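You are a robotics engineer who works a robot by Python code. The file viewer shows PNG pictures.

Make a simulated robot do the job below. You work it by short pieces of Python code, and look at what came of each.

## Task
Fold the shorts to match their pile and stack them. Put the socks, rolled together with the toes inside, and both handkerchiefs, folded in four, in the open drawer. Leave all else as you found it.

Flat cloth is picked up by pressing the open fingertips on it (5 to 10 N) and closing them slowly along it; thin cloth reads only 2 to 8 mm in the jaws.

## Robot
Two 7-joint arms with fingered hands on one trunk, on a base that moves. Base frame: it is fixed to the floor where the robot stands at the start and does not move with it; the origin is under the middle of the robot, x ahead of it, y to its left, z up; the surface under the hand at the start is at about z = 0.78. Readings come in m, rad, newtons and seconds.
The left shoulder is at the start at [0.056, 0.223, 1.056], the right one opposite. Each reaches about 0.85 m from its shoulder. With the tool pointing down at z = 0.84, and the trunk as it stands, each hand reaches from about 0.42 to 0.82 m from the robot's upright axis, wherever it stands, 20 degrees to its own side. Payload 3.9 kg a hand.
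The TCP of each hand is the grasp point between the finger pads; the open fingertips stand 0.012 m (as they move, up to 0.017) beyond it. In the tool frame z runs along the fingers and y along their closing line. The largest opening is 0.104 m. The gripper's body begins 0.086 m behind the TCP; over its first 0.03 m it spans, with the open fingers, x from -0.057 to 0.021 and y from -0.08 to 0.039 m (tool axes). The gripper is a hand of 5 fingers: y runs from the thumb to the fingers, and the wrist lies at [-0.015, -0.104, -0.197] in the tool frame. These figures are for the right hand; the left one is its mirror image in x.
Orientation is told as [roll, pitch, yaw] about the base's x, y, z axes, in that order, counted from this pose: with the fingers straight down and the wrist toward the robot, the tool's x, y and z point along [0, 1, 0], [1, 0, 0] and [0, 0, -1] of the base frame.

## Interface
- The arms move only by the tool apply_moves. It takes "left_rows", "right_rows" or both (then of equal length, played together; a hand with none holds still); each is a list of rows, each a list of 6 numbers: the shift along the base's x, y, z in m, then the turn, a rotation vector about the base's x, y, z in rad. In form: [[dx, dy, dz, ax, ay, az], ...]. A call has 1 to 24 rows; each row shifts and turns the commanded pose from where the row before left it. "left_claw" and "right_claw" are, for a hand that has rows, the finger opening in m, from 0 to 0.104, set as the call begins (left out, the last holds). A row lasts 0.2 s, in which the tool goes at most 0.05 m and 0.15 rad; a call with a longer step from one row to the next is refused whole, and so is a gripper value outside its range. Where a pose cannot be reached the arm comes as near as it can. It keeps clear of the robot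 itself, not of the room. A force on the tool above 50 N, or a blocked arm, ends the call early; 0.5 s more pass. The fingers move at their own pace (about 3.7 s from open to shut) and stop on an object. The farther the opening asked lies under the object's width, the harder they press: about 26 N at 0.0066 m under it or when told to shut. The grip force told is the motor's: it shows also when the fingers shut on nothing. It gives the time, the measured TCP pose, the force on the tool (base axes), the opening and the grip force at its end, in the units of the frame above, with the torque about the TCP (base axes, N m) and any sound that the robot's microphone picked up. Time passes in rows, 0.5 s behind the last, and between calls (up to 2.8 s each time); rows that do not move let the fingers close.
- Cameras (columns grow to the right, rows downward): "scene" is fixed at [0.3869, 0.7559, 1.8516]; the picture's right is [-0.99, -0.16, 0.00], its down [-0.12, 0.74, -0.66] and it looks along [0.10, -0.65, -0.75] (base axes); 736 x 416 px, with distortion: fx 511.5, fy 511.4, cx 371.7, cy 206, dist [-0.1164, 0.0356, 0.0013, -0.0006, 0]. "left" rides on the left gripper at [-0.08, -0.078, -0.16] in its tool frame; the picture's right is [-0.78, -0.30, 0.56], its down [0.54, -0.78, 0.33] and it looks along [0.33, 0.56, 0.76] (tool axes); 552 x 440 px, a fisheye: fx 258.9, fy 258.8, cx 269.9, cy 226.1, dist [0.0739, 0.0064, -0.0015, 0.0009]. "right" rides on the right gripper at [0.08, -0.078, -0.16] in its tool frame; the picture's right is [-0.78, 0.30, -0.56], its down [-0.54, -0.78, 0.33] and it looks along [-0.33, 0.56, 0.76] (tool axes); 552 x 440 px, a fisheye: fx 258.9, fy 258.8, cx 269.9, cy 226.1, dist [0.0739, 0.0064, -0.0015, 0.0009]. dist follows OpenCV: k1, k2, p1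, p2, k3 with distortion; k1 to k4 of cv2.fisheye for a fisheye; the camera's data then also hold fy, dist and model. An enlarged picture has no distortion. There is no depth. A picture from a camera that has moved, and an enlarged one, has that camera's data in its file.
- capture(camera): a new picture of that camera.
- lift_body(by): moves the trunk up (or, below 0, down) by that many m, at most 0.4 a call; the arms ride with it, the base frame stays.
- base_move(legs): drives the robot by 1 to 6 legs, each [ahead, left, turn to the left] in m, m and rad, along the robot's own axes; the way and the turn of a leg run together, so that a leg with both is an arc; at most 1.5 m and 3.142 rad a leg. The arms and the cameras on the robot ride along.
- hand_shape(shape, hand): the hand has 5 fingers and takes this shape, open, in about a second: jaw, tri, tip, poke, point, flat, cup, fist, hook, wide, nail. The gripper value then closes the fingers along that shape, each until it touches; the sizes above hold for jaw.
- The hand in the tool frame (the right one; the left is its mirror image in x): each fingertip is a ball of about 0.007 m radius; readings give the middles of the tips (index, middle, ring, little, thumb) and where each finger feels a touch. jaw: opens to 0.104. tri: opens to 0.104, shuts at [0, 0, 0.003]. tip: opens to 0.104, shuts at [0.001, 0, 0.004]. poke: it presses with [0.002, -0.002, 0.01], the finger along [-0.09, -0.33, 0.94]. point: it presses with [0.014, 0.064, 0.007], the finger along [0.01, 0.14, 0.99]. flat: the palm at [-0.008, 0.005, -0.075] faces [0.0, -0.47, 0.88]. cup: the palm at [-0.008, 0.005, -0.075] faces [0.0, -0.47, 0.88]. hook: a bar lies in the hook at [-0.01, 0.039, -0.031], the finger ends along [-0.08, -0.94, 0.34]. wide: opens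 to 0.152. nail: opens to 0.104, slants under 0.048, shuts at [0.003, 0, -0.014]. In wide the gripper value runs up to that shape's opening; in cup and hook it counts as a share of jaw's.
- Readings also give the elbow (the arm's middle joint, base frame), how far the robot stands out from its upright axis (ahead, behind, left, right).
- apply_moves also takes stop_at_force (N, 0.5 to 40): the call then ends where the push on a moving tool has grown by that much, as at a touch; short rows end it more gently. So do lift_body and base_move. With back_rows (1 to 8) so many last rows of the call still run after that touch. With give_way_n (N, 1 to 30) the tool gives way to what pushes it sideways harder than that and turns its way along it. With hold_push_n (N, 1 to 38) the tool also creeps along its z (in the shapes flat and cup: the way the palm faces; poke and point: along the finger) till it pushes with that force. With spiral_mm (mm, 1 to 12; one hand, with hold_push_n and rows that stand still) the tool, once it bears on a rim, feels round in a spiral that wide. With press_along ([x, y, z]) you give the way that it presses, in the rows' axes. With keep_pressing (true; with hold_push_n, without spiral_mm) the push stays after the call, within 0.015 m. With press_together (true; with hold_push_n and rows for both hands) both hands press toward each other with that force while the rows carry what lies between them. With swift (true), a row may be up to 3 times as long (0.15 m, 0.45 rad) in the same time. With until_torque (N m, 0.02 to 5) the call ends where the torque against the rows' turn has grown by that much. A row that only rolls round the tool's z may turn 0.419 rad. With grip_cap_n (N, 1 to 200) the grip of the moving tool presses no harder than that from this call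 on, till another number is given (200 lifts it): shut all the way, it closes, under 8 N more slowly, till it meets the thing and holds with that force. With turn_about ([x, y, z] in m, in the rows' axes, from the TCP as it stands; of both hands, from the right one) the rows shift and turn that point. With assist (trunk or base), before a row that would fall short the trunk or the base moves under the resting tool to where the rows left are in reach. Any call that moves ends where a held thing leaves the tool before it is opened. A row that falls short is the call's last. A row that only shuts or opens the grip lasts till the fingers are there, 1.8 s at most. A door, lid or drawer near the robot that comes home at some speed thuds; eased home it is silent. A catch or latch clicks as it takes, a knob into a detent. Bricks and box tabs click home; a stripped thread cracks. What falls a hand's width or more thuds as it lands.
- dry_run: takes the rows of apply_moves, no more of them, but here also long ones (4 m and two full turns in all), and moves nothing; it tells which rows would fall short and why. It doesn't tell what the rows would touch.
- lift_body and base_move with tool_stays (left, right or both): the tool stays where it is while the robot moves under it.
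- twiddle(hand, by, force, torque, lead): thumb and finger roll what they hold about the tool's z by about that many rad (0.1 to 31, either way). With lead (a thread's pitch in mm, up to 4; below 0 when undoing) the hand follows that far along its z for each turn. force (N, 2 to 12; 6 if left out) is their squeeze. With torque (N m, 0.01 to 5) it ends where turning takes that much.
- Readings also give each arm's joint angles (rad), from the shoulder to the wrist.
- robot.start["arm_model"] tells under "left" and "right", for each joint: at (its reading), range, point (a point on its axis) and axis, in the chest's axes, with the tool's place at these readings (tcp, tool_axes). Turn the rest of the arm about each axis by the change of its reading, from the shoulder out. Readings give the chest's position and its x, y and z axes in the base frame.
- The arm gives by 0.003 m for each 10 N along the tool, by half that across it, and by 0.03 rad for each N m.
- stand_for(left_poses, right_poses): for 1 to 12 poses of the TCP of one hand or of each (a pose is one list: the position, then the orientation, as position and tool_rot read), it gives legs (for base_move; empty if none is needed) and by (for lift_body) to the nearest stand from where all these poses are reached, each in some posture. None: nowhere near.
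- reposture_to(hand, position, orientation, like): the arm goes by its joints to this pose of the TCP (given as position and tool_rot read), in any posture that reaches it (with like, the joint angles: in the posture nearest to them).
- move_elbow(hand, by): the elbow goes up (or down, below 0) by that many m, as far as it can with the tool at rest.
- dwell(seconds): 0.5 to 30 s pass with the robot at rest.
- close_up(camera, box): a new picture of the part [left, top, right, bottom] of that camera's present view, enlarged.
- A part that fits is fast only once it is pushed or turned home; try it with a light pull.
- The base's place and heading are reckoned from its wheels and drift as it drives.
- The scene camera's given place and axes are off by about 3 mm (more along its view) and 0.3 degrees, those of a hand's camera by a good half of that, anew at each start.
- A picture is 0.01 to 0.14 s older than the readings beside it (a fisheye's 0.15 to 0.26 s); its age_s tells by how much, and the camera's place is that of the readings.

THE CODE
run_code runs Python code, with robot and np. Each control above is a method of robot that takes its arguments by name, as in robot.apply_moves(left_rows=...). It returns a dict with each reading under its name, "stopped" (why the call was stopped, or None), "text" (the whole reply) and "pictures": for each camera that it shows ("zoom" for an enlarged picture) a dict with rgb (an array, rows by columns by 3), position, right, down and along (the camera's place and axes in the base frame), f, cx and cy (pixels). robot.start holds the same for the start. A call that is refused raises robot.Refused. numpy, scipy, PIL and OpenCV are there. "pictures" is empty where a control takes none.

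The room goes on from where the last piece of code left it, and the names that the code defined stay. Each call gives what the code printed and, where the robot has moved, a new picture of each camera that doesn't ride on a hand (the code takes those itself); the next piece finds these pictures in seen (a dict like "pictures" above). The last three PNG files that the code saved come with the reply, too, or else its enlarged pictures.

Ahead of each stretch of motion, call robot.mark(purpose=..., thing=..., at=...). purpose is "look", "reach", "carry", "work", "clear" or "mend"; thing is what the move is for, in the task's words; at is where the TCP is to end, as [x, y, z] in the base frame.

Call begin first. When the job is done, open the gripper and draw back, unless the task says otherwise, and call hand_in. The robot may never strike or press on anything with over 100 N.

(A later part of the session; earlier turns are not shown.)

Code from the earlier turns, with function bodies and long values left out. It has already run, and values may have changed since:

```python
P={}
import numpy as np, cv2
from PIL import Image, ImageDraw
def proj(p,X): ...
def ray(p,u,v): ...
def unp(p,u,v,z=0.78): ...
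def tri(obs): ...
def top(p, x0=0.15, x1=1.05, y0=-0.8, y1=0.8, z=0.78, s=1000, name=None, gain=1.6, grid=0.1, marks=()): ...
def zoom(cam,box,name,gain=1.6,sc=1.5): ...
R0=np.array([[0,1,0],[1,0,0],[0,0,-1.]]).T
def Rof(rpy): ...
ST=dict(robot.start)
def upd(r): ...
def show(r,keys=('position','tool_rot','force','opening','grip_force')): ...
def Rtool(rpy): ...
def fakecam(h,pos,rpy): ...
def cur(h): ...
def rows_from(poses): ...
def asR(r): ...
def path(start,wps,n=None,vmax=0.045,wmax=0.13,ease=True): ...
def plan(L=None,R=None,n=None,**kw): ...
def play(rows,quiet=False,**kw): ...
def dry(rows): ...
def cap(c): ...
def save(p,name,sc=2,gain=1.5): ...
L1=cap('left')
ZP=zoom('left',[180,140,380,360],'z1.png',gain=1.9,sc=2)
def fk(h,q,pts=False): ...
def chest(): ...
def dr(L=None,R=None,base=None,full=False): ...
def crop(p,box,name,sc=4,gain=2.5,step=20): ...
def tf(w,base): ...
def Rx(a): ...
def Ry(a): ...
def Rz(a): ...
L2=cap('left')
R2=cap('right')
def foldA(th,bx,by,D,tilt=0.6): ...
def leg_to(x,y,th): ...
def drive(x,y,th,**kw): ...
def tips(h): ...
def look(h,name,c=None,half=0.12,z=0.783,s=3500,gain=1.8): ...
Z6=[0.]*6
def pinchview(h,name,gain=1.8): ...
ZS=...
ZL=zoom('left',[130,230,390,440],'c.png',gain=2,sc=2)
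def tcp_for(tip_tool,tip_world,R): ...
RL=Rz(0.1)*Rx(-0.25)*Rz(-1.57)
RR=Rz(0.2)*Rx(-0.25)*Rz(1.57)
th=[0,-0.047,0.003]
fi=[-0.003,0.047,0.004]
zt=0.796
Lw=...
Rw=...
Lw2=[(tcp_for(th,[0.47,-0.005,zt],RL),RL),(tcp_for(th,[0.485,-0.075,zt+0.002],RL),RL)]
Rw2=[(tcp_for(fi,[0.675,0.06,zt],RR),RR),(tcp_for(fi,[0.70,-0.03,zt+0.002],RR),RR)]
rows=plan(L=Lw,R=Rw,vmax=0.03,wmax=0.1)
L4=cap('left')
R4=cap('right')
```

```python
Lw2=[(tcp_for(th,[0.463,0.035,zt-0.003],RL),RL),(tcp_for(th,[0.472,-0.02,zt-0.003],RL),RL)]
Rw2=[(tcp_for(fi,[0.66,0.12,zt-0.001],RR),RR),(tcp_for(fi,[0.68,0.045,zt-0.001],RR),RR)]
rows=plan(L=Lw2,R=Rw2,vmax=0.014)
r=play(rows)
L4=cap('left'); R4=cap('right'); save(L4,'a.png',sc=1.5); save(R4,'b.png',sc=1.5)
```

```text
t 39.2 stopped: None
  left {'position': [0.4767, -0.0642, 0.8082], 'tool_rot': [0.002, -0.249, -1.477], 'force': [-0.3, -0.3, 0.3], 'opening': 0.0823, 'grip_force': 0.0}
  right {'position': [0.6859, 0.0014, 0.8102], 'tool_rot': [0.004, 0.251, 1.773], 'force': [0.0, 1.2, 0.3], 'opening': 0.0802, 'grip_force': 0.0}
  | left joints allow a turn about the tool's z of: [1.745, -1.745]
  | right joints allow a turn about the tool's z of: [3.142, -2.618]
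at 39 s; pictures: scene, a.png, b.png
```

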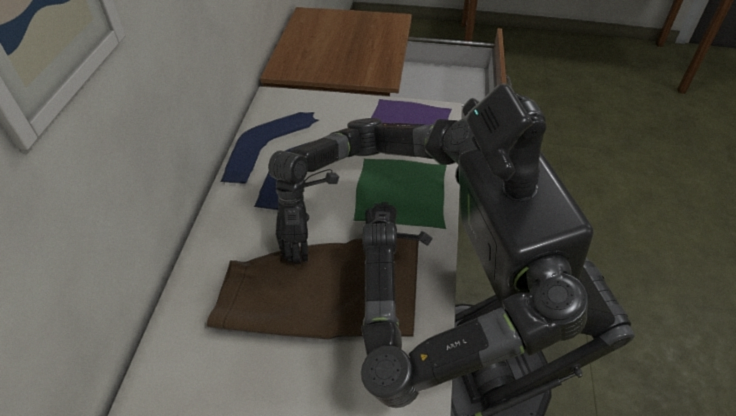

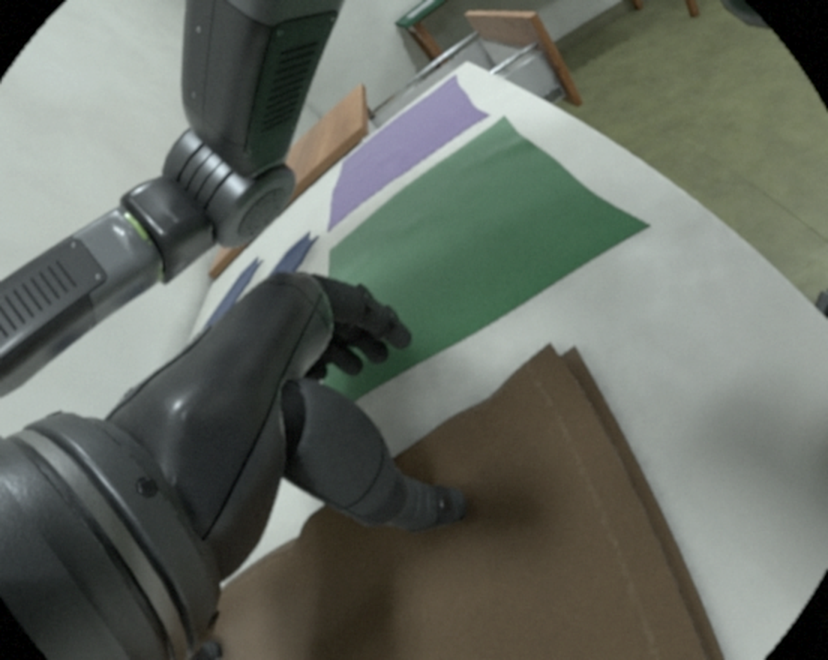

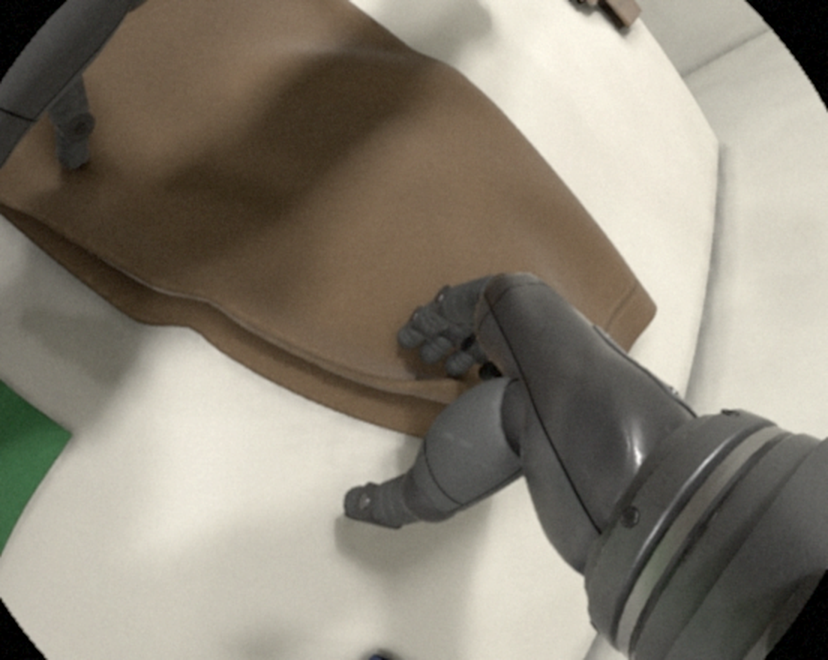

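```python
pl,rl=cur('left'); pr,rr=cur('right')
Lw=[(tcp_for(th,[0.475,-0.04,zt],RL),RL),(pl+[0.0,-0.01,0.05],Rz(0.25)*Rx(0.1)*RL),(pl+[0.02,0.08,0.11],Rz(-0.6))]
Rw=[(tcp_for(fi,[0.71,0.005,zt],RR),RR),(tcp_for(fi,[0.72,-0.02,zt+0.03],RR),RR),(pr+[0.02,-0.06,0.11],Rz(1.0))]
rows=plan(L=Lw,R=Rw,vmax=0.025,wmax=0.12)
robot.mark(purpose='clear',thing='shorts',at=[float(v) for v in Lw[-1][0]])
if 'every row' in dry(rows): r=play(rows,left_claw=0.06,right_claw=0.06)
ims=[]
for p in (L1,L2,R2,P['scene']):
    top(p,x0=-1.2,x1=0.6,y0=-1.6,y1=1.8,z=0.0,s=220,name='tmp.png',grid=0.2); ims.append(np.array(Image.open('tmp.png')))
Image.fromarray(np.vstack([np.hstack(ims[:2]),np.hstack(ims[2:])])).save('tmp.png')
ZS=zoom('scene',[160,190,460,390],'z3.png',gain=2)
```

```text
12 rows: every row is in reach
t 42.2 stopped: None
  left {'position': [0.4972, 0.016, 0.9182], 'tool_rot': [0.002, 0.002, -0.595], 'force': [0.0, -0.4, -0.1], 'opening': 0.0603, 'grip_force': 0.0}
  right {'position': [0.7058, -0.0589, 0.9206], 'tool_rot': [-0.009, -0.002, 1.0], 'force': [0.0, 0.1, 0.1], 'opening': 0.0598, 'grip_force': 0.1}
  | left joints allow a turn about the tool's z of: [2.793, -1.571]
  | right joints allow a turn about the tool's z of: [2.967, -3.142]
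z3.png (416, 736, 3) 1.5
at 42 s; pictures: scene, tmp.png, z3.png
```

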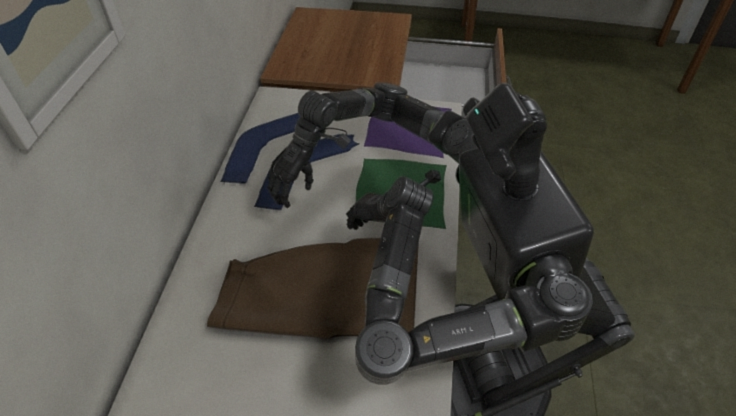

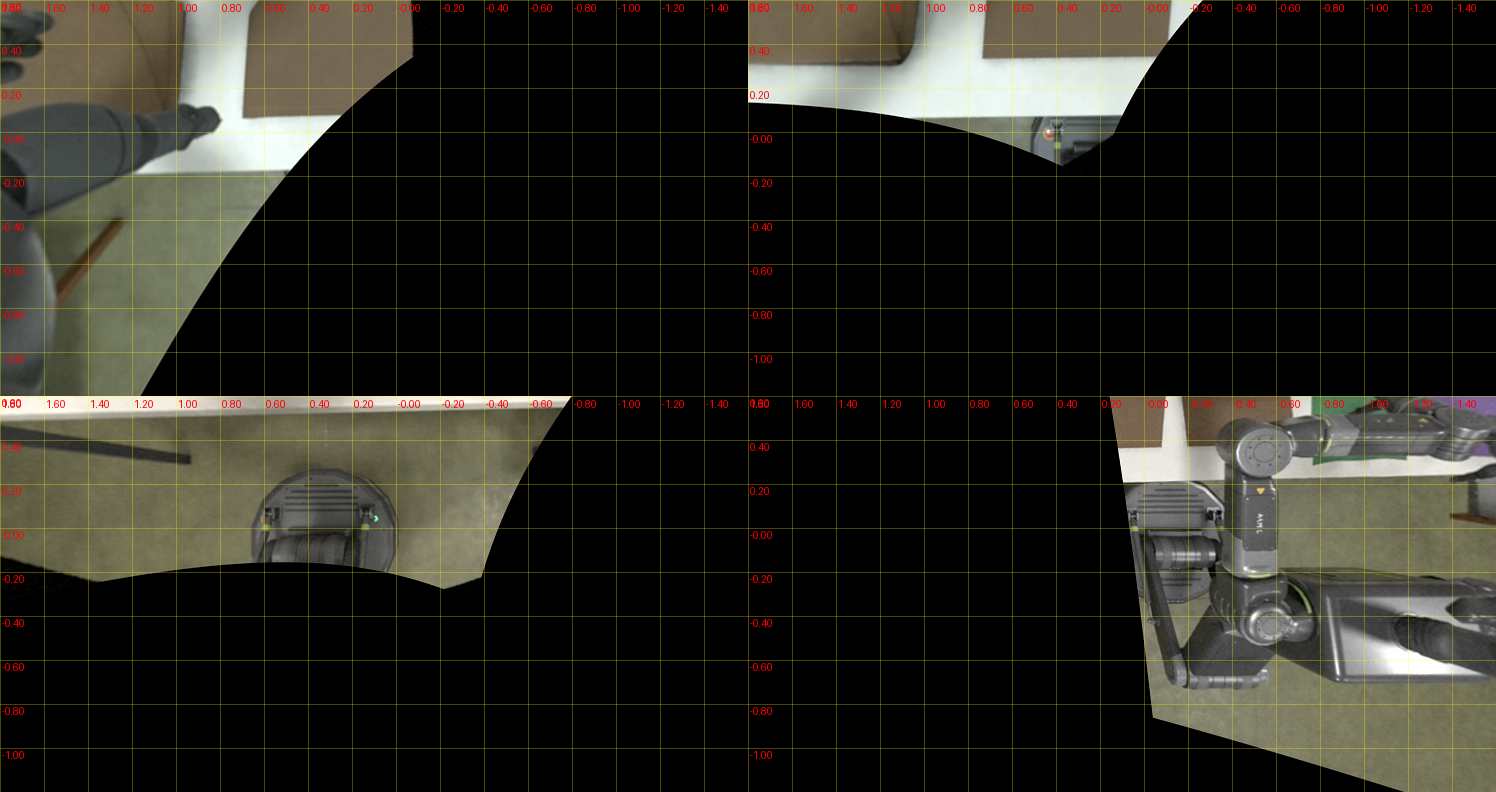

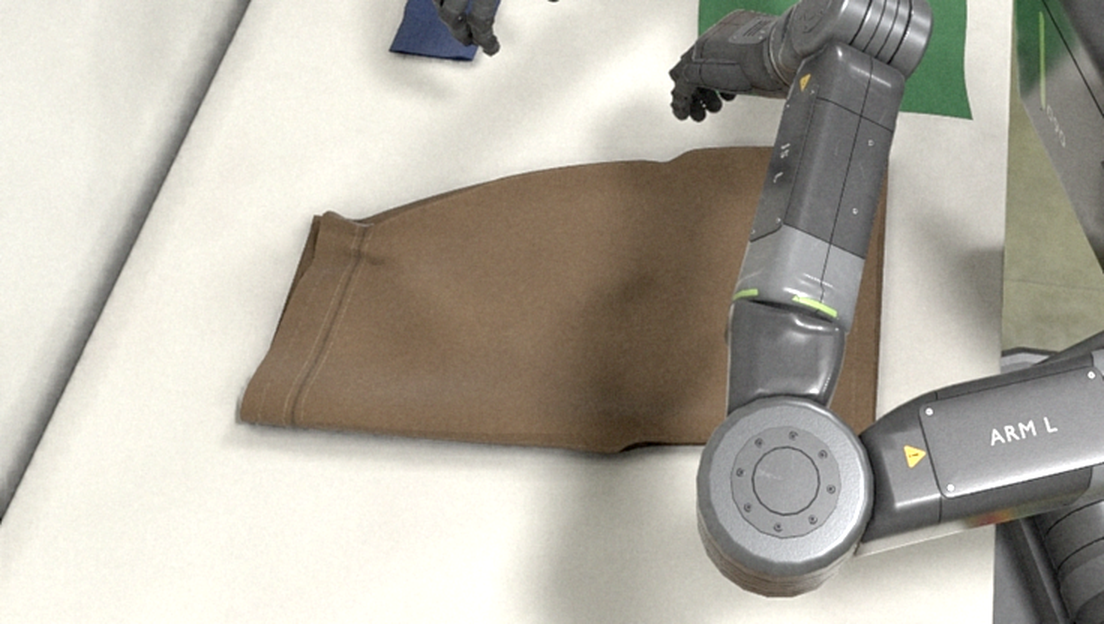

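```python
top(ZS,x0=0.3,x1=0.95,y0=-0.2,y1=0.4,z=0.787,s=1600,name='a.png',grid=0.05,gain=2)
def stage(bx,pit=0.7,yw=0.0):
    b0=(bx,0.11,0); b1=(bx,0.81,0)
    out=[]
    for y,s in((0.222,-1),(0.0,1)):
        R=Rz(s*yw)
        out.append([([0.585,y,0.86],R,b0),([0.585,y,0.795],R,b0),([0.6,y,1.11],R,b0),([0.68,y+0.7,1.08],Ry(-0.2)*R,b1),([0.52,y+0.7,0.97],Ry(-0.4)*R,b1),([0.365,y+0.7,0.83],Ry(-pit)*R,b1),([0.32,y+0.7,0.87],Ry(-pit)*R,b1)])
    return dr(L=out[0],R=out[1])
for bx in(-0.04,-0.08,-0.12):
    for pit in(0.4,0.7):
        print(bx,pit,stage(bx,pit)[:260])
```

```text
-0.04 0.4 left hand would fall short: row 6, 7 (row 6: joint 4 at its end (1 is at the shoulder); short by 0.048 m and 0.0 rad; the last pose is in reach with the trunk moved by 0.1 m; with assist the robot looks for a place from which the rows are in reach) | right han
-0.04 0.7 left hand would fall short: row 6, 7 (row 6: joint 4 at its end (1 is at the shoulder); short by 0.072 m and 0.087 rad; the last pose is in reach with the trunk moved by 0.1 m; with assist the robot looks for a place from which the rows are in reach) | right h
-0.08 0.4 left hand would fall short: row 7 (row 7: joint 4 at its end (1 is at the shoulder); short by 0.046 m and 0.0 rad; the last pose is in reach with the trunk moved by 0.1 m; with assist the robot looks for a place from which the rows are in reach) | right hand w
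-0.08 0.7 left hand would fall short: row 7 (row 7: joint 4 at its end (1 is at the shoulder); short by 0.048 m and 0.0 rad; the last pose is in reach with the trunk moved by 0.05 m; with assist the robot looks for a place from which the rows are in reach) | right hand 
-0.12 0.4 left hand would fall short: row 4, 7 (row 4: the arm is stretched; short by 0.019 m and 0.052 rad; the last pose is in reach with the trunk moved by 0.05 m; with assist the robot looks for a place from which the rows are in reach) | right hand would fall short
-0.12 0.7 left hand would fall short: row 4, 7 (row 4: the arm is stretched; short by 0.019 m and 0.052 rad; the last pose is in reach with the trunk moved by 0.05 m; with assist the robot looks for a place from which the rows are in reach) | right hand would fall short
at 42 s; pictures: scene, a.png
```

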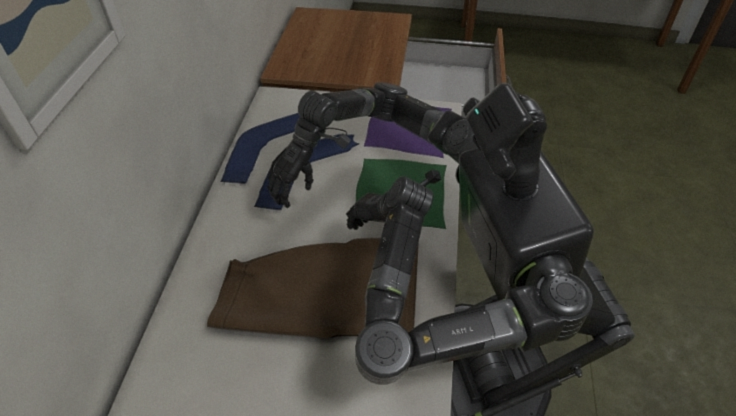

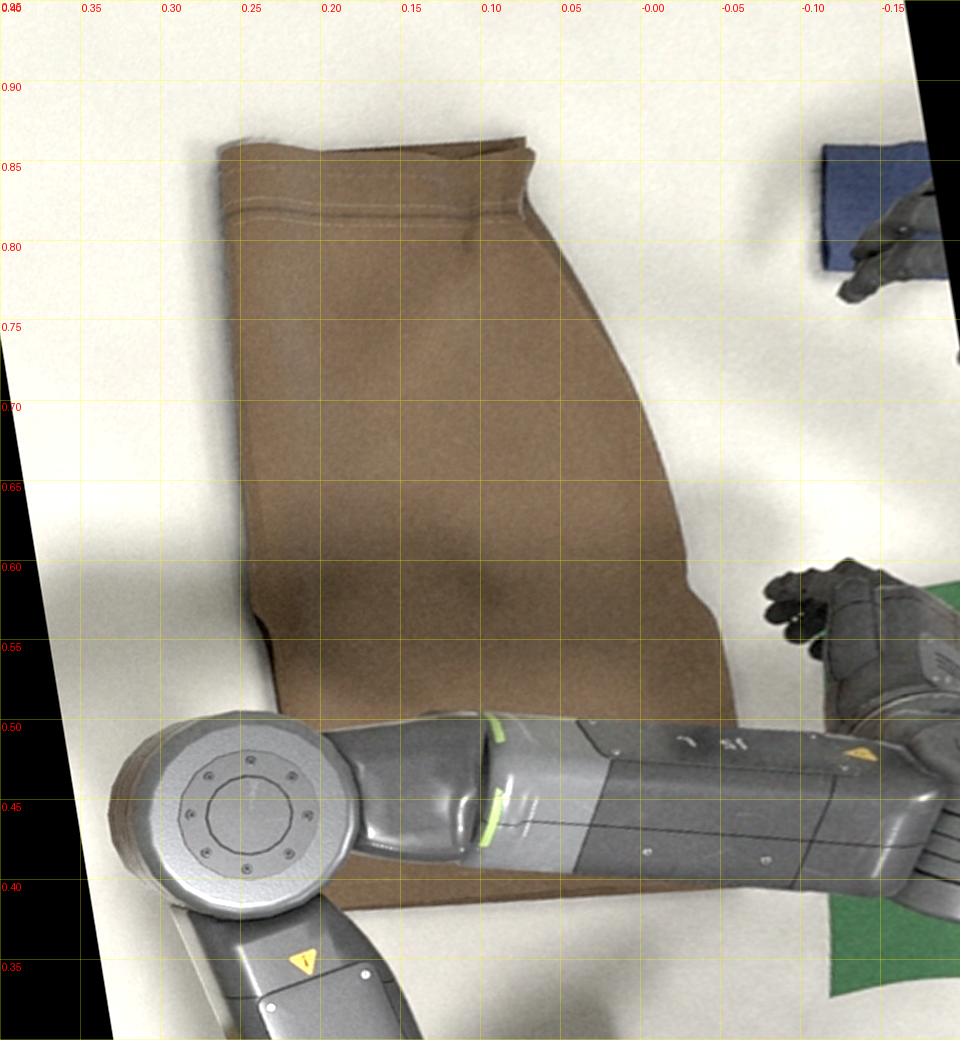

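```python
robot.mark(purpose='reach',thing='shorts',at=[0.584,0.218,0.83])
drive(-0.08,0.11,0.0)
Ra=Rz(0.056)
rows=plan(L=[([0.47,0.19,0.90],Rz(-0.3)),([0.584,0.218,0.835],Ra)],R=[([0.54,-0.05,0.89],Rz(0.2)),([0.596,0.002,0.835],Ra)])
if 'every row' in dry(rows):
    r=play(rows,left_claw=0.06,right_claw=0.06)
    L3=look('left','a.png',half=0.15,s=2800,z=0.787); R3=look('right','b.png',half=0.15,s=2800,z=0.787)
    print(tips('left').round(3),tips('right').round(3),ST['left_elbow'],ST['right_elbow'])
```

```text
t 44.5 stopped: None
  left {'position': [0.2276, -0.0333, 0.9184], 'tool_rot': [0.002, 0.0, -1.005], 'force': [0.0, -0.1, 0.1], 'opening': 0.0603, 'grip_force': 0.0}
  right {'position': [0.3895, -0.1847, 0.921], 'tool_rot': [-0.007, -0.003, 0.592], 'force': [-0.2, -0.1, 0.3], 'opening': 0.0598, 'grip_force': 0.1}
  base [-0.0746, 0.1093, -0.006]
12 rows: every row is in reach
t 48.0 stopped: None
  left {'position': [0.5841, 0.2179, 0.8346], 'tool_rot': [0.004, 0.0, 0.056], 'force': [-0.1, -0.4, 0.1], 'opening': 0.0605, 'grip_force': 0.0}
  right {'position': [0.5968, 0.0013, 0.8346], 'tool_rot': [0.002, -0.002, 0.054], 'force': [-0.1, -0.3, 0.0], 'opening': 0.0598, 'grip_force': 0.1}
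  | left joints allow a turn about the tool's z of: [1.571, -1.396]
  | right joints allow a turn about the tool's z of: [1.396, -1.396]
[[0.622 0.214 0.831]
 [0.62  0.232 0.83 ]
 [0.62  0.247 0.835]
 [0.622 0.263 0.847]
 [0.545 0.216 0.832]] [[ 0.633  0.009  0.83 ]
 [ 0.634 -0.008  0.831]
 [ 0.637 -0.023  0.835]
 [ 0.639 -0.039  0.846]
 [ 0.56  -0.     0.831]] [0.279, 0.455, 1.004] [0.271, -0.207, 0.939]
at 48 s; pictures: scene, a.png, b.png
```

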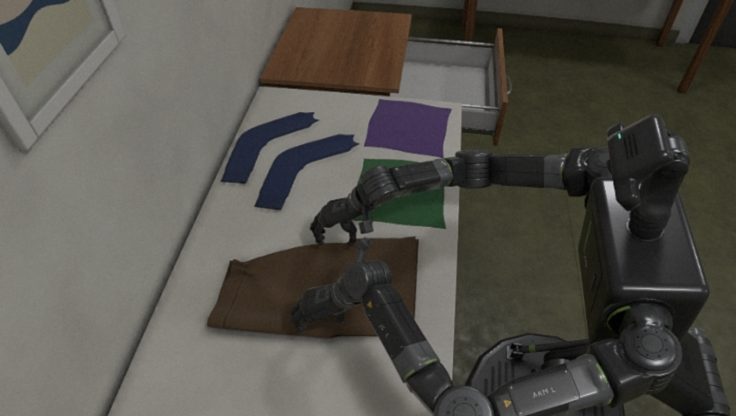

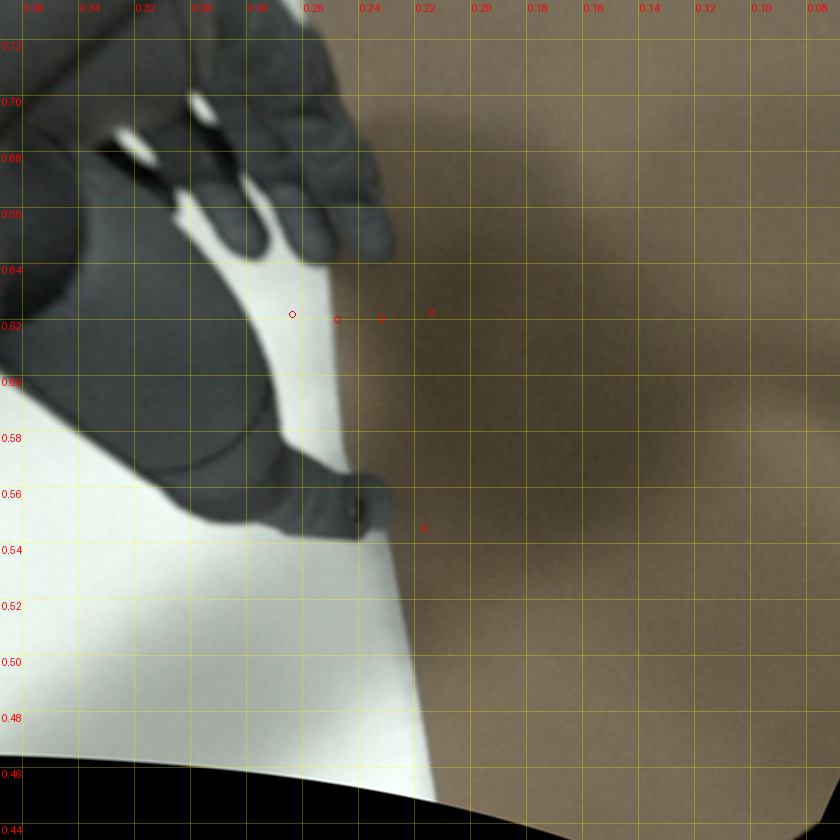

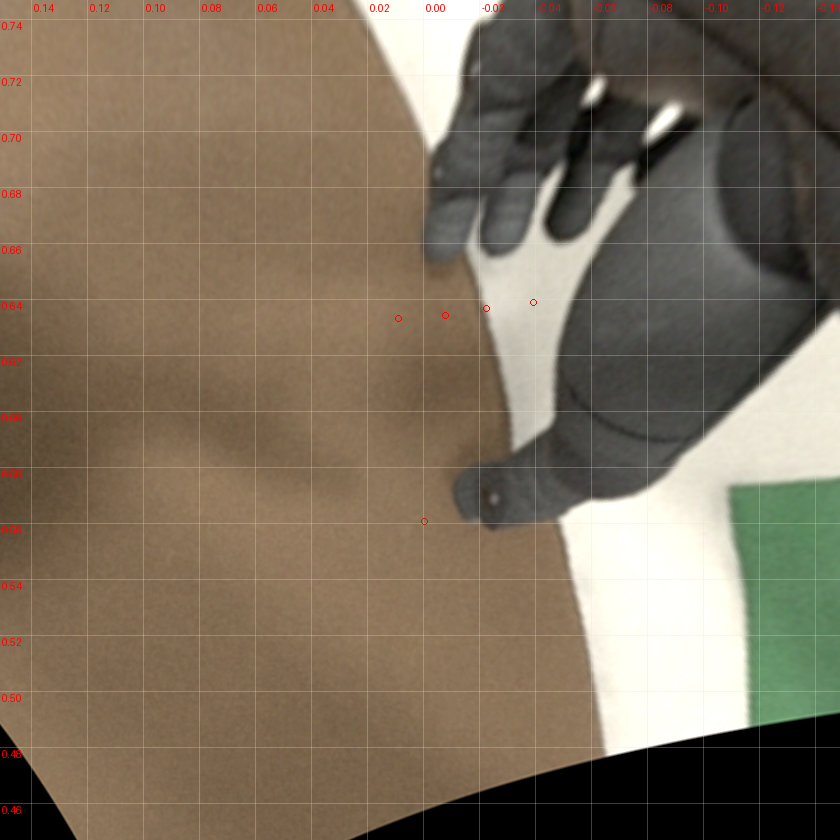

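```python
robot.mark(purpose='reach',thing='shorts',at=[0.584,0.212,0.795])
r=play(plan(L=[([0.584,0.212,0.800],Ra)],R=[([0.596,0.002,0.800],Ra)],n=3),quiet=True)
r=upd(robot.apply_moves(left_rows=[Z6]*4,right_rows=[Z6]*4,hold_push_n=8)); show(r)
robot.mark(purpose='work',thing='shorts',at=[0.584,0.212,0.795])
r=upd(robot.apply_moves(left_rows=[Z6]*12,right_rows=[Z6]*12,left_claw=0.0,right_claw=0.0,hold_push_n=8)); show(r)
pinchview('left','a.png'); pinchview('right','b.png'); ZS=zoom('scene',[160,190,460,390],'z3.png',gain=2)
```

```text
t 50.4 stopped: None
  left {'position': [0.5848, 0.2114, 0.7951], 'tool_rot': [-0.005, -0.005, 0.056], 'force': [0.0, 0.2, 7.6], 'opening': 0.0605, 'grip_force': 0.0}
  right {'position': [0.5961, 0.0026, 0.7948], 'tool_rot': [-0.005, -0.005, 0.054], 'force': [-0.2, -0.6, 7.6], 'opening': 0.0601, 'grip_force': 0.1}
  | left joints allow a turn about the tool's z of: [1.571, -1.396]
  | right joints allow a turn about the tool's z of: [1.396, -1.396]
t 56.0 stopped: None
  left {'position': [0.5844, 0.2105, 0.7965], 'tool_rot': [-0.007, -0.003, 0.054], 'force': [0.5, -1.7, 8.2], 'opening': 0.0, 'grip_force': 25.9}
  right {'position': [0.5955, 0.0025, 0.796], 'tool_rot': [-0.003, 0.0, 0.056], 'force': [-1.1, 0.3, 8.1], 'opening': 0.0, 'grip_force': 26.2}
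  | left joints allow a turn about the tool's z of: [1.571, -1.396]
  | right joints allow a turn about the tool's z of: [1.396, -1.396]
z3.png (416, 736, 3) 1.5
at 56 s; pictures: scene, a.png, b.png, z3.png
```

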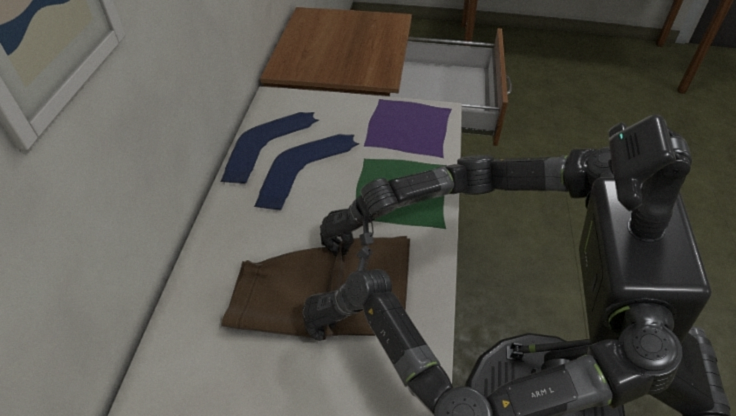

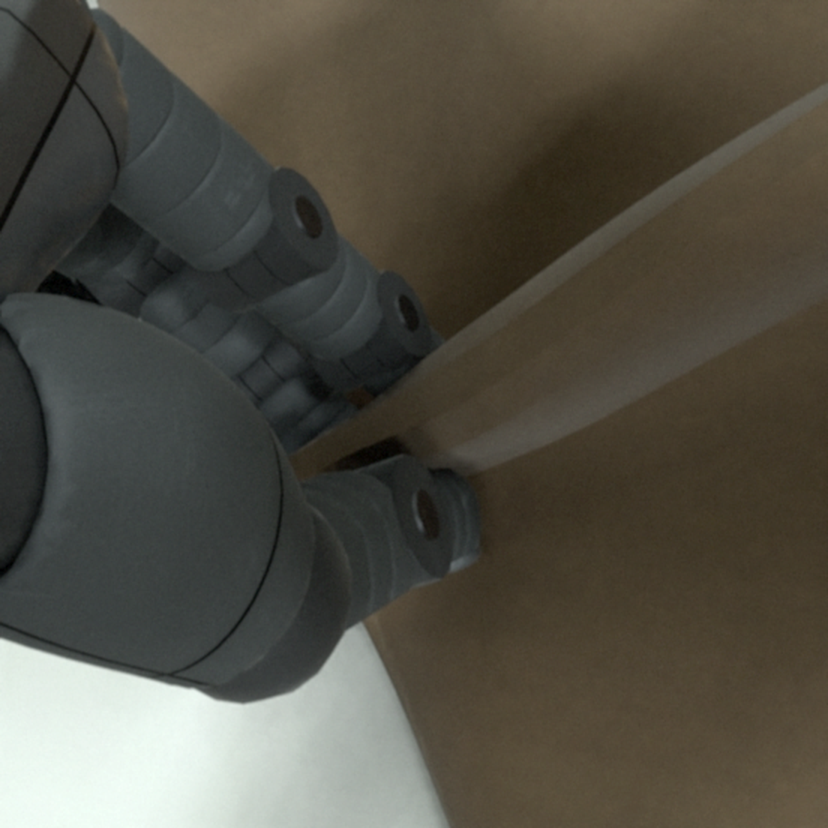

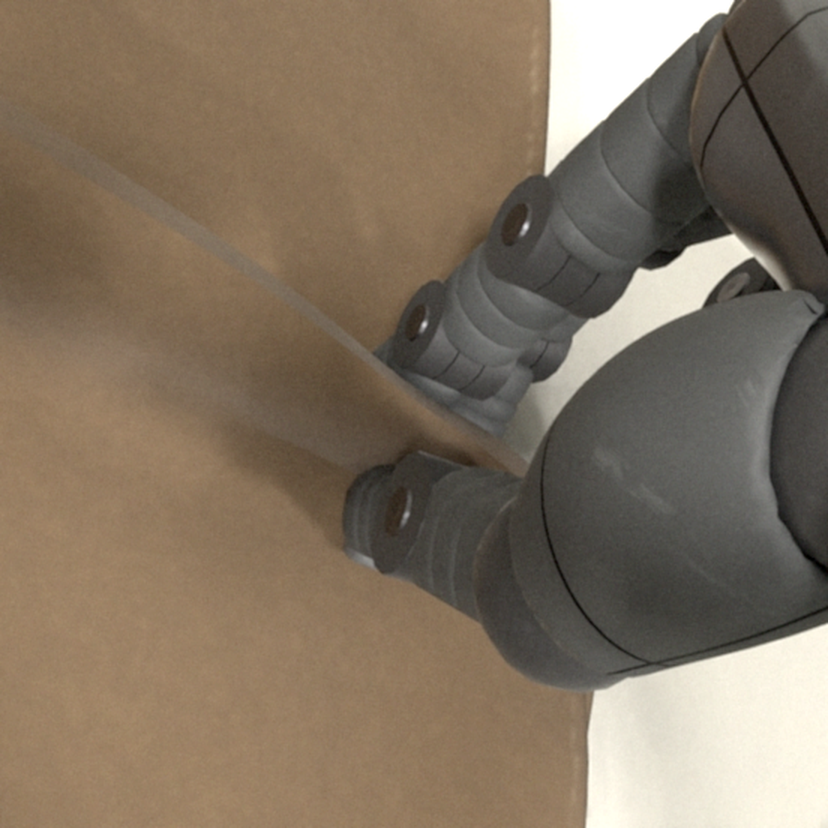

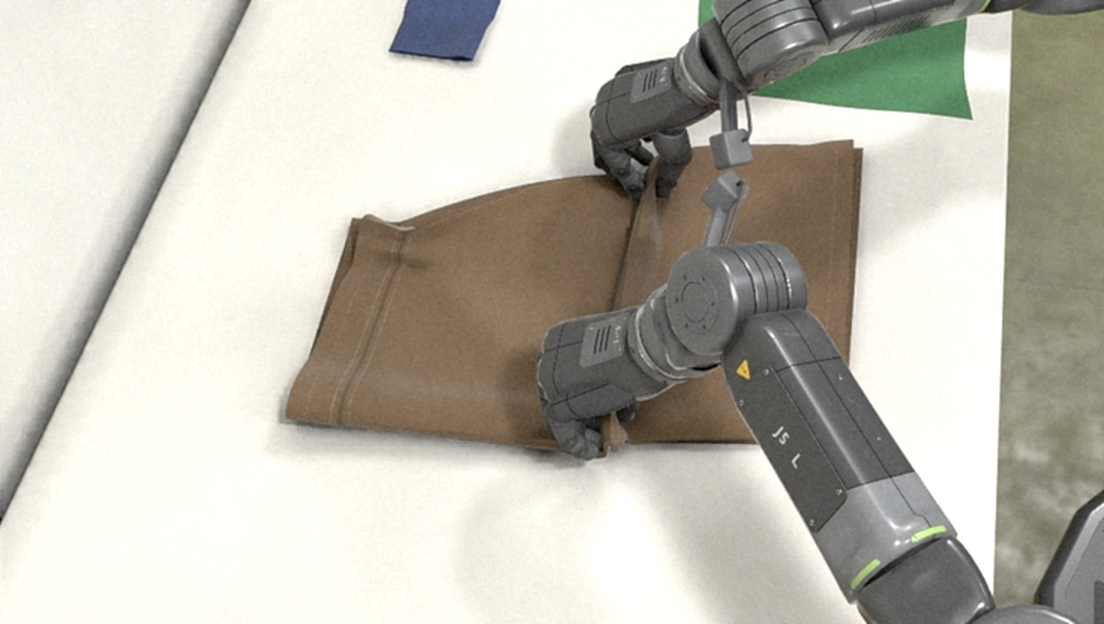

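```python
print(ST['left_fingertips'],ST['right_fingertips'])
robot.mark(purpose='carry',thing='shorts',at=[0.59,0.212,0.93])
r=play(plan(L=[([0.587,0.2115,0.93],Ra)],R=[([0.598,0.002,0.93],Ra)],vmax=0.022))
ZS=zoom('scene',[160,160,460,390],'z3.png',gain=2); L4=cap('left'); R4=cap('right'); save(L4,'a.png',sc=1.5); save(R4,'b.png',sc=1.5)
```

```text
[[-0.0069, 0.003, 0.0039], [0.0126, 0.0027, 0.0039], [0.0282, 0.0018, 0.0007], [0.0429, 0.0009, -0.0124], [0.0008, -0.0158, 0.004]] [[0.0062, 0.0026, 0.0048], [-0.0075, 0.0033, 0.0044], [-0.0282, 0.0002, 0.0016], [-0.043, 0.0013, -0.012], [0.0, -0.0161, 0.0037]]
t 58.1 stopped: None
  left {'position': [0.5878, 0.2117, 0.9251], 'tool_rot': [0.003, 0.002, 0.054], 'force': [0.0, -1.9, -0.9], 'opening': 0.0, 'grip_force': 26.2}
  right {'position': [0.5986, 0.0017, 0.9243], 'tool_rot': [-0.007, 0.005, 0.056], 'force': [-0.1, 1.5, -1.1], 'opening': 0.0, 'grip_force': 26.3}
  | left joints allow a turn about the tool's z of: [1.571, -1.396]
  | right joints allow a turn about the tool's z of: [1.396, -1.396]
z3.png (416, 736, 3) 1.5
at 58 s; pictures: scene, z3.png, a.png, b.png
```

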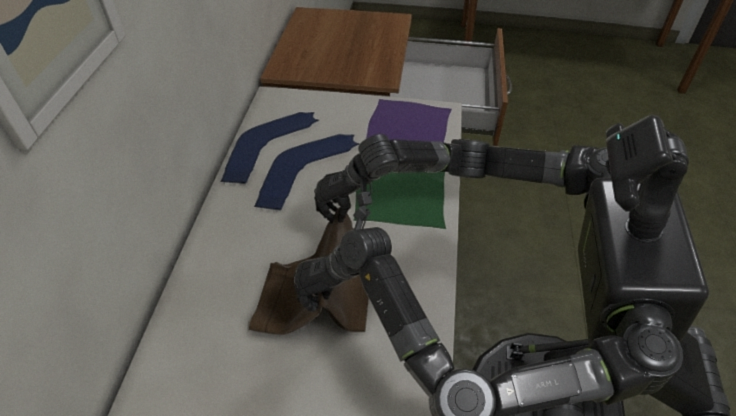

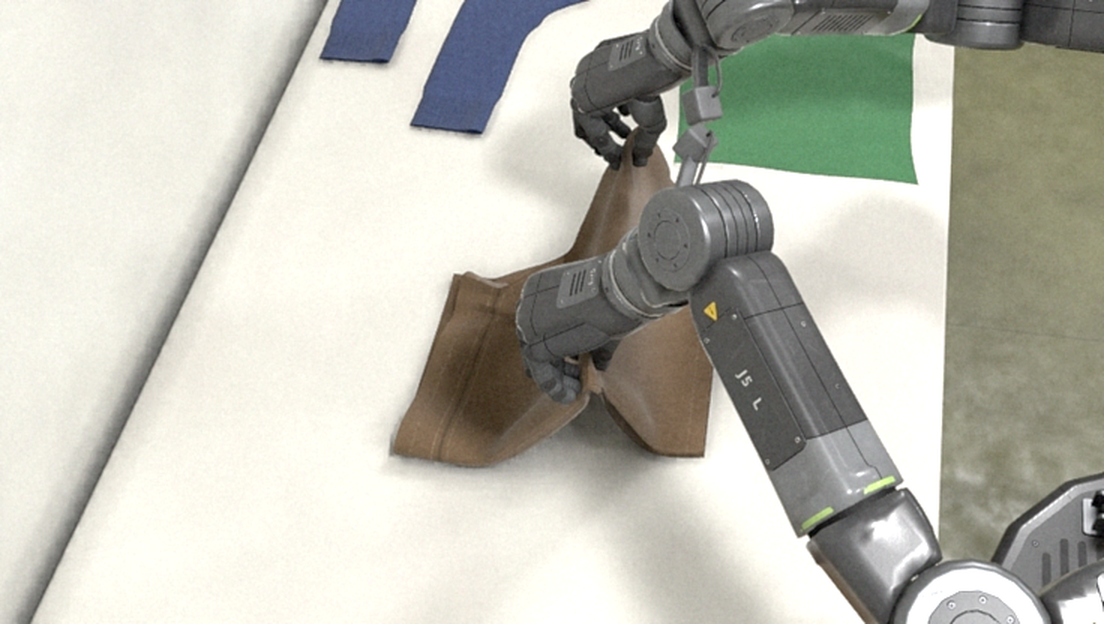

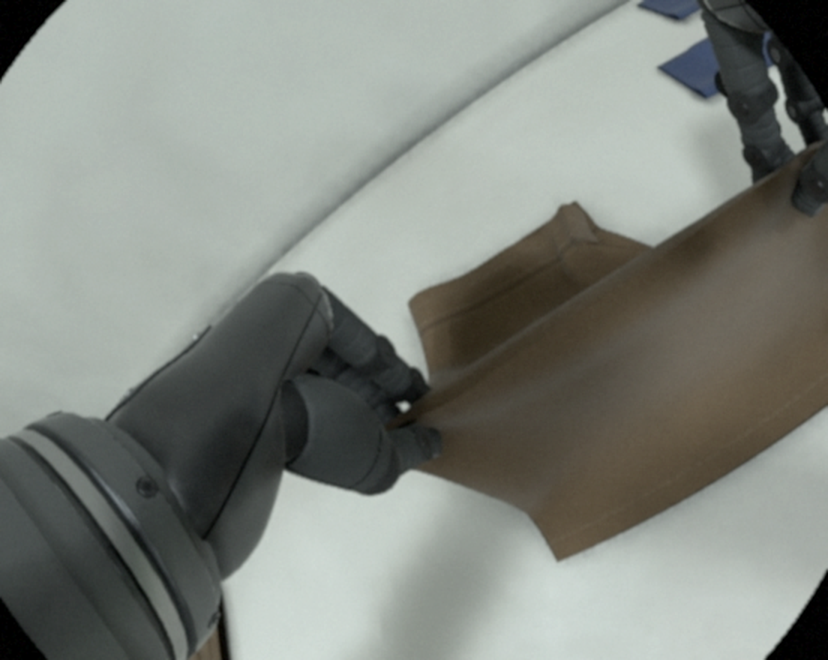

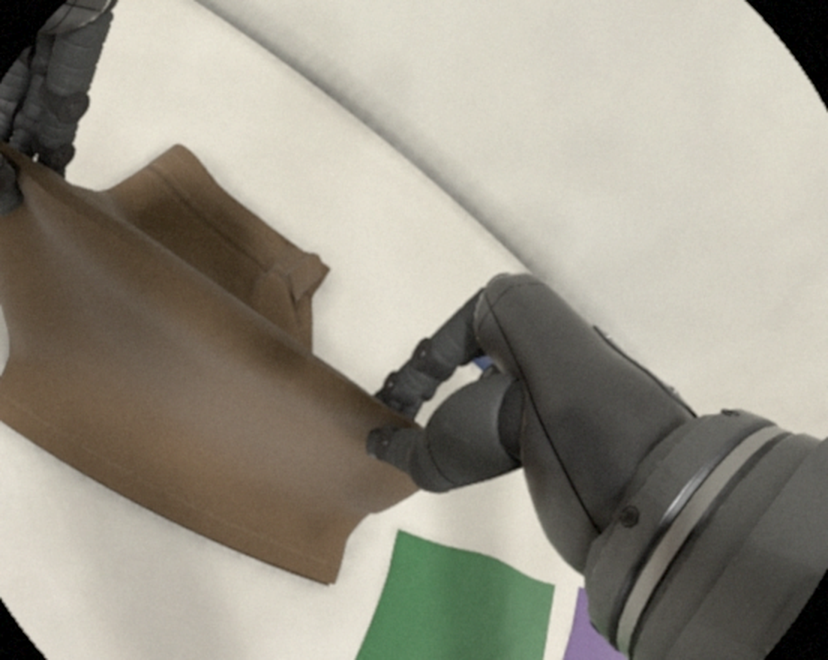

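```python
robot.mark(purpose='carry',thing='shorts',at=[0.66,0.916,1.09])
Rb=Rz(0.03)
r=play(plan(L=[([0.60,0.2115,1.03],Ra),([0.655,0.2115,1.095],Ry(-0.15)*Rb)],R=[([0.61,0.002,1.03],Ra),([0.661,0.002,1.095],Ry(-0.15)*Rb)],vmax=0.025))
ZS=zoom('scene',[160,130,460,390],'z3.png',gain=2)
b=ST['robot x, y, heading']
drive(-0.085,b[1]+0.704,b[2])
L5=cap('left'); R5=cap('right'); save(L5,'a.png',sc=2); save(R5,'b.png',sc=2)
```

```text
t 61.3 stopped: None
  left {'position': [0.6546, 0.2121, 1.0949], 'tool_rot': [-0.003, -0.15, 0.033], 'force': [0.1, -1.7, -1.3], 'opening': 0.0, 'grip_force': 25.7}
  right {'position': [0.6614, 0.0021, 1.0951], 'tool_rot': [0.002, -0.155, 0.033], 'force': [0.1, 1.6, -1.1], 'opening': 0.0, 'grip_force': 26.1}
  | left joints allow a turn about the tool's z of: [0.873, -0.698]
  | right joints allow a turn about the tool's z of: [0.698, -0.698]
z3.png (416, 736, 3) 1.5
t 66.9 stopped: None
  left {'position': [0.6328, 0.9266, 1.095], 'tool_rot': [-0.005, -0.15, 0.044], 'force': [0.1, -2.2, -1.5], 'opening': 0.0, 'grip_force': 26.4}
  right {'position': [0.6422, 0.7161, 1.0957], 'tool_rot': [0.0, -0.154, 0.042], 'force': [0.0, 1.8, -1.4], 'opening': 0.0, 'grip_force': 25.9}
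  base [-0.0961, 0.8156, 0.006]
at 68 s; pictures: scene, z3.png, a.png, b.png
```

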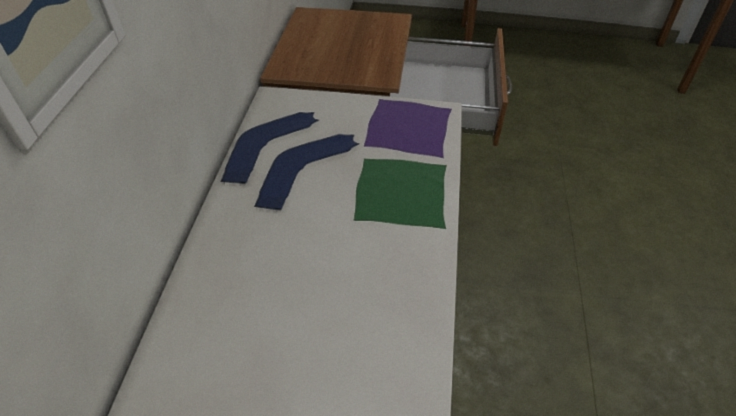

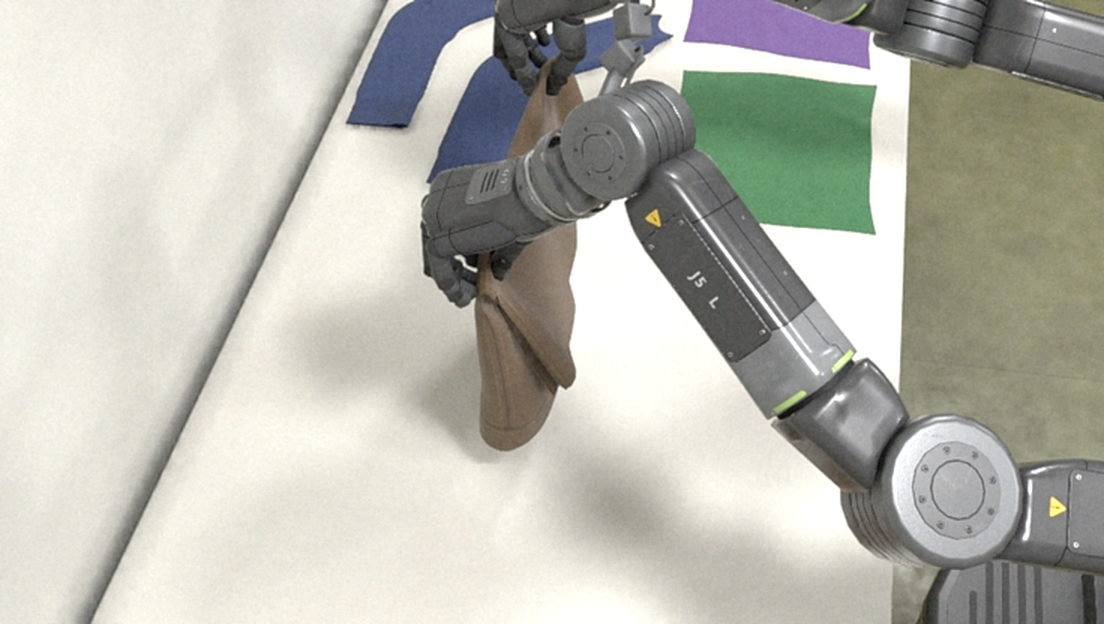

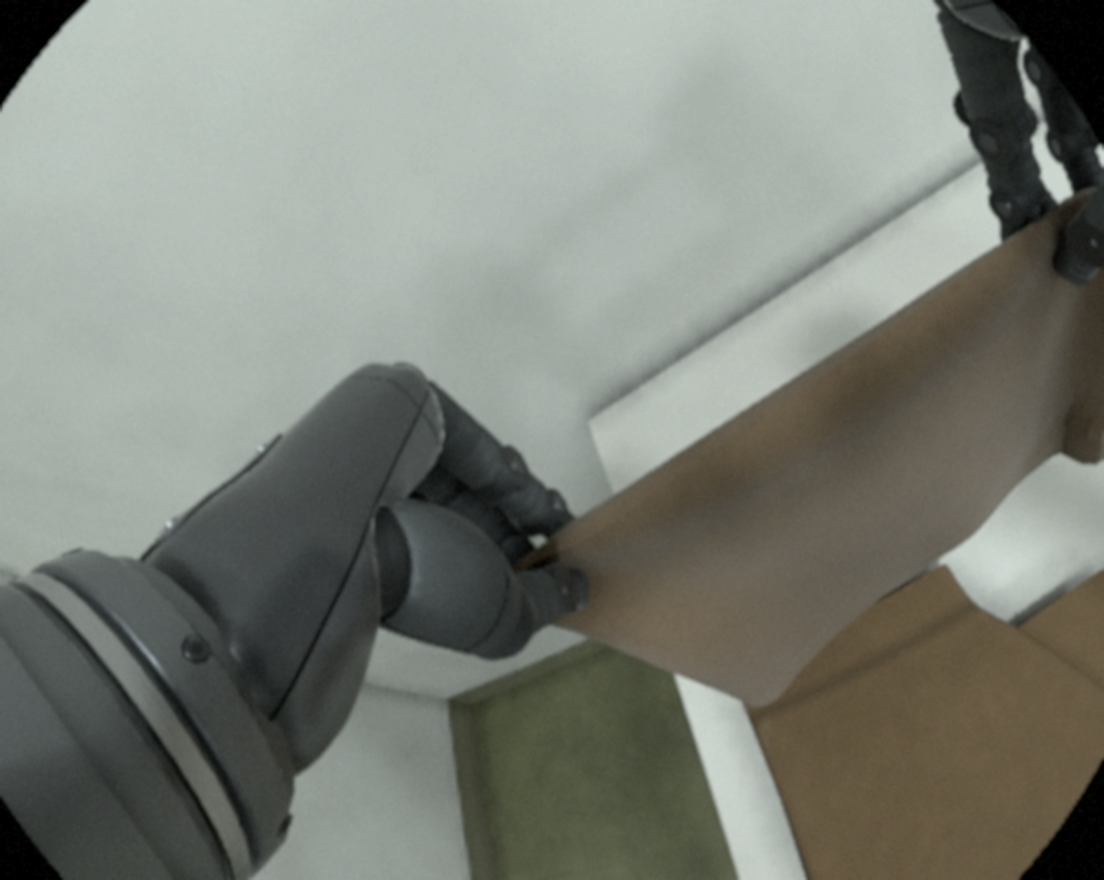

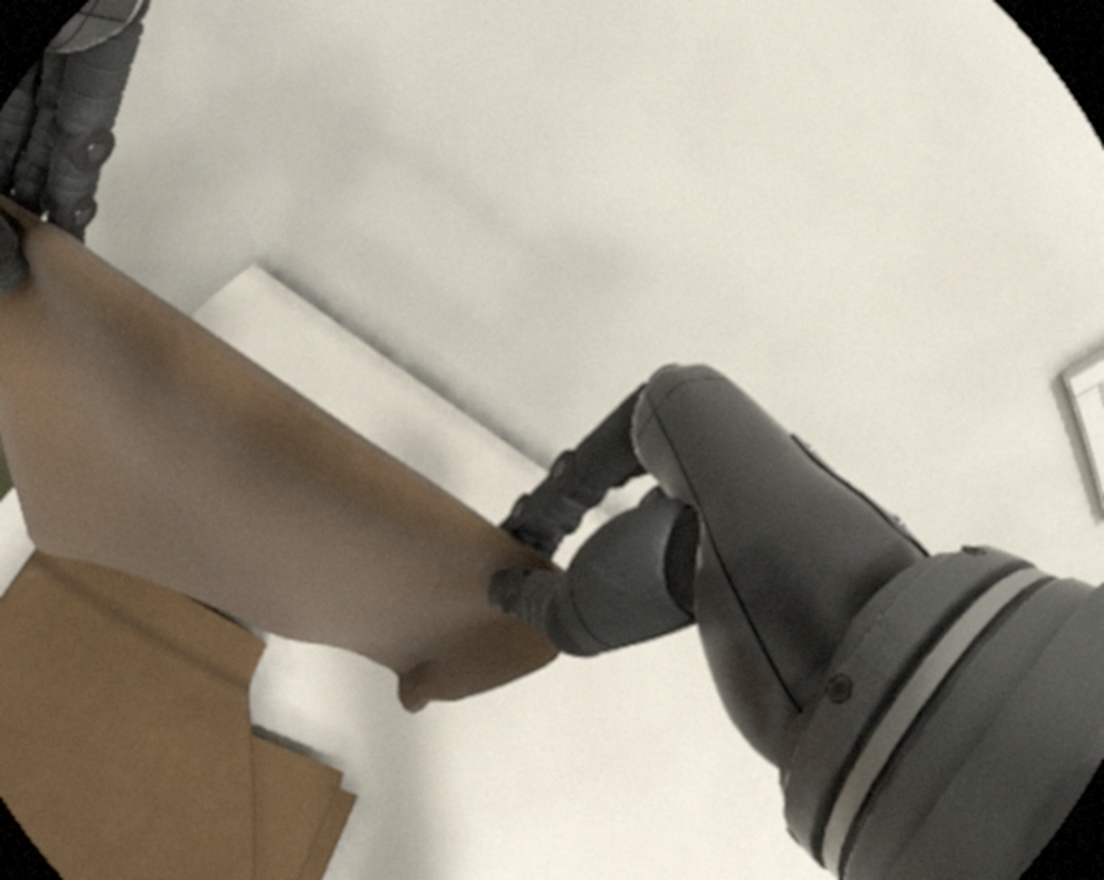

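```python
S_clear=cap('scene')
ZH=zoom('scene',[335,90,475,240],'tmp.png'); ZSo=zoom('scene',[210,95,380,220],'tmp.png'); ZD=zoom('scene',[380,10,540,150],'tmp.png')
top(L5,x0=0.3,x1=0.8,y0=0.55,y1=1.05,z=0.80,s=1400,name='a.png',grid=0.05,gain=2)
top(R5,x0=0.3,x1=0.8,y0=0.55,y1=1.05,z=0.80,s=1400,name='b.png',grid=0.05,gain=1.6)
Image.fromarray(np.hstack([np.array(Image.open('a.png')),np.array(Image.open('b.png'))])).save('a.png')
print(tri([(L5,946/2-.25,565/2-.25),(R5,266/2-.25,644/2-.25),(ZP,741/2-.25,254/2-.25)]))
print(tri([(L5,946/2-.25,565/2-.25),(R5,266/2-.25,644/2-.25)]))
```

```text
tmp.png (416, 736, 3) 1.5
tmp.png (416, 736, 3) 1.5
tmp.png (416, 736, 3) 1.5
(array([0.62833599, 0.7607387 , 0.80831782]), [array([-0.1,  0.2]), array([ 0.5, -0.4]), array([-0.5,  0.9])])
(array([0.62687008, 0.76143724, 0.81340979]), [array([0.2, 0.3]), array([ 0.1, -0.3])])
at 69 s; pictures: tmp.png, b.png, a.png
```

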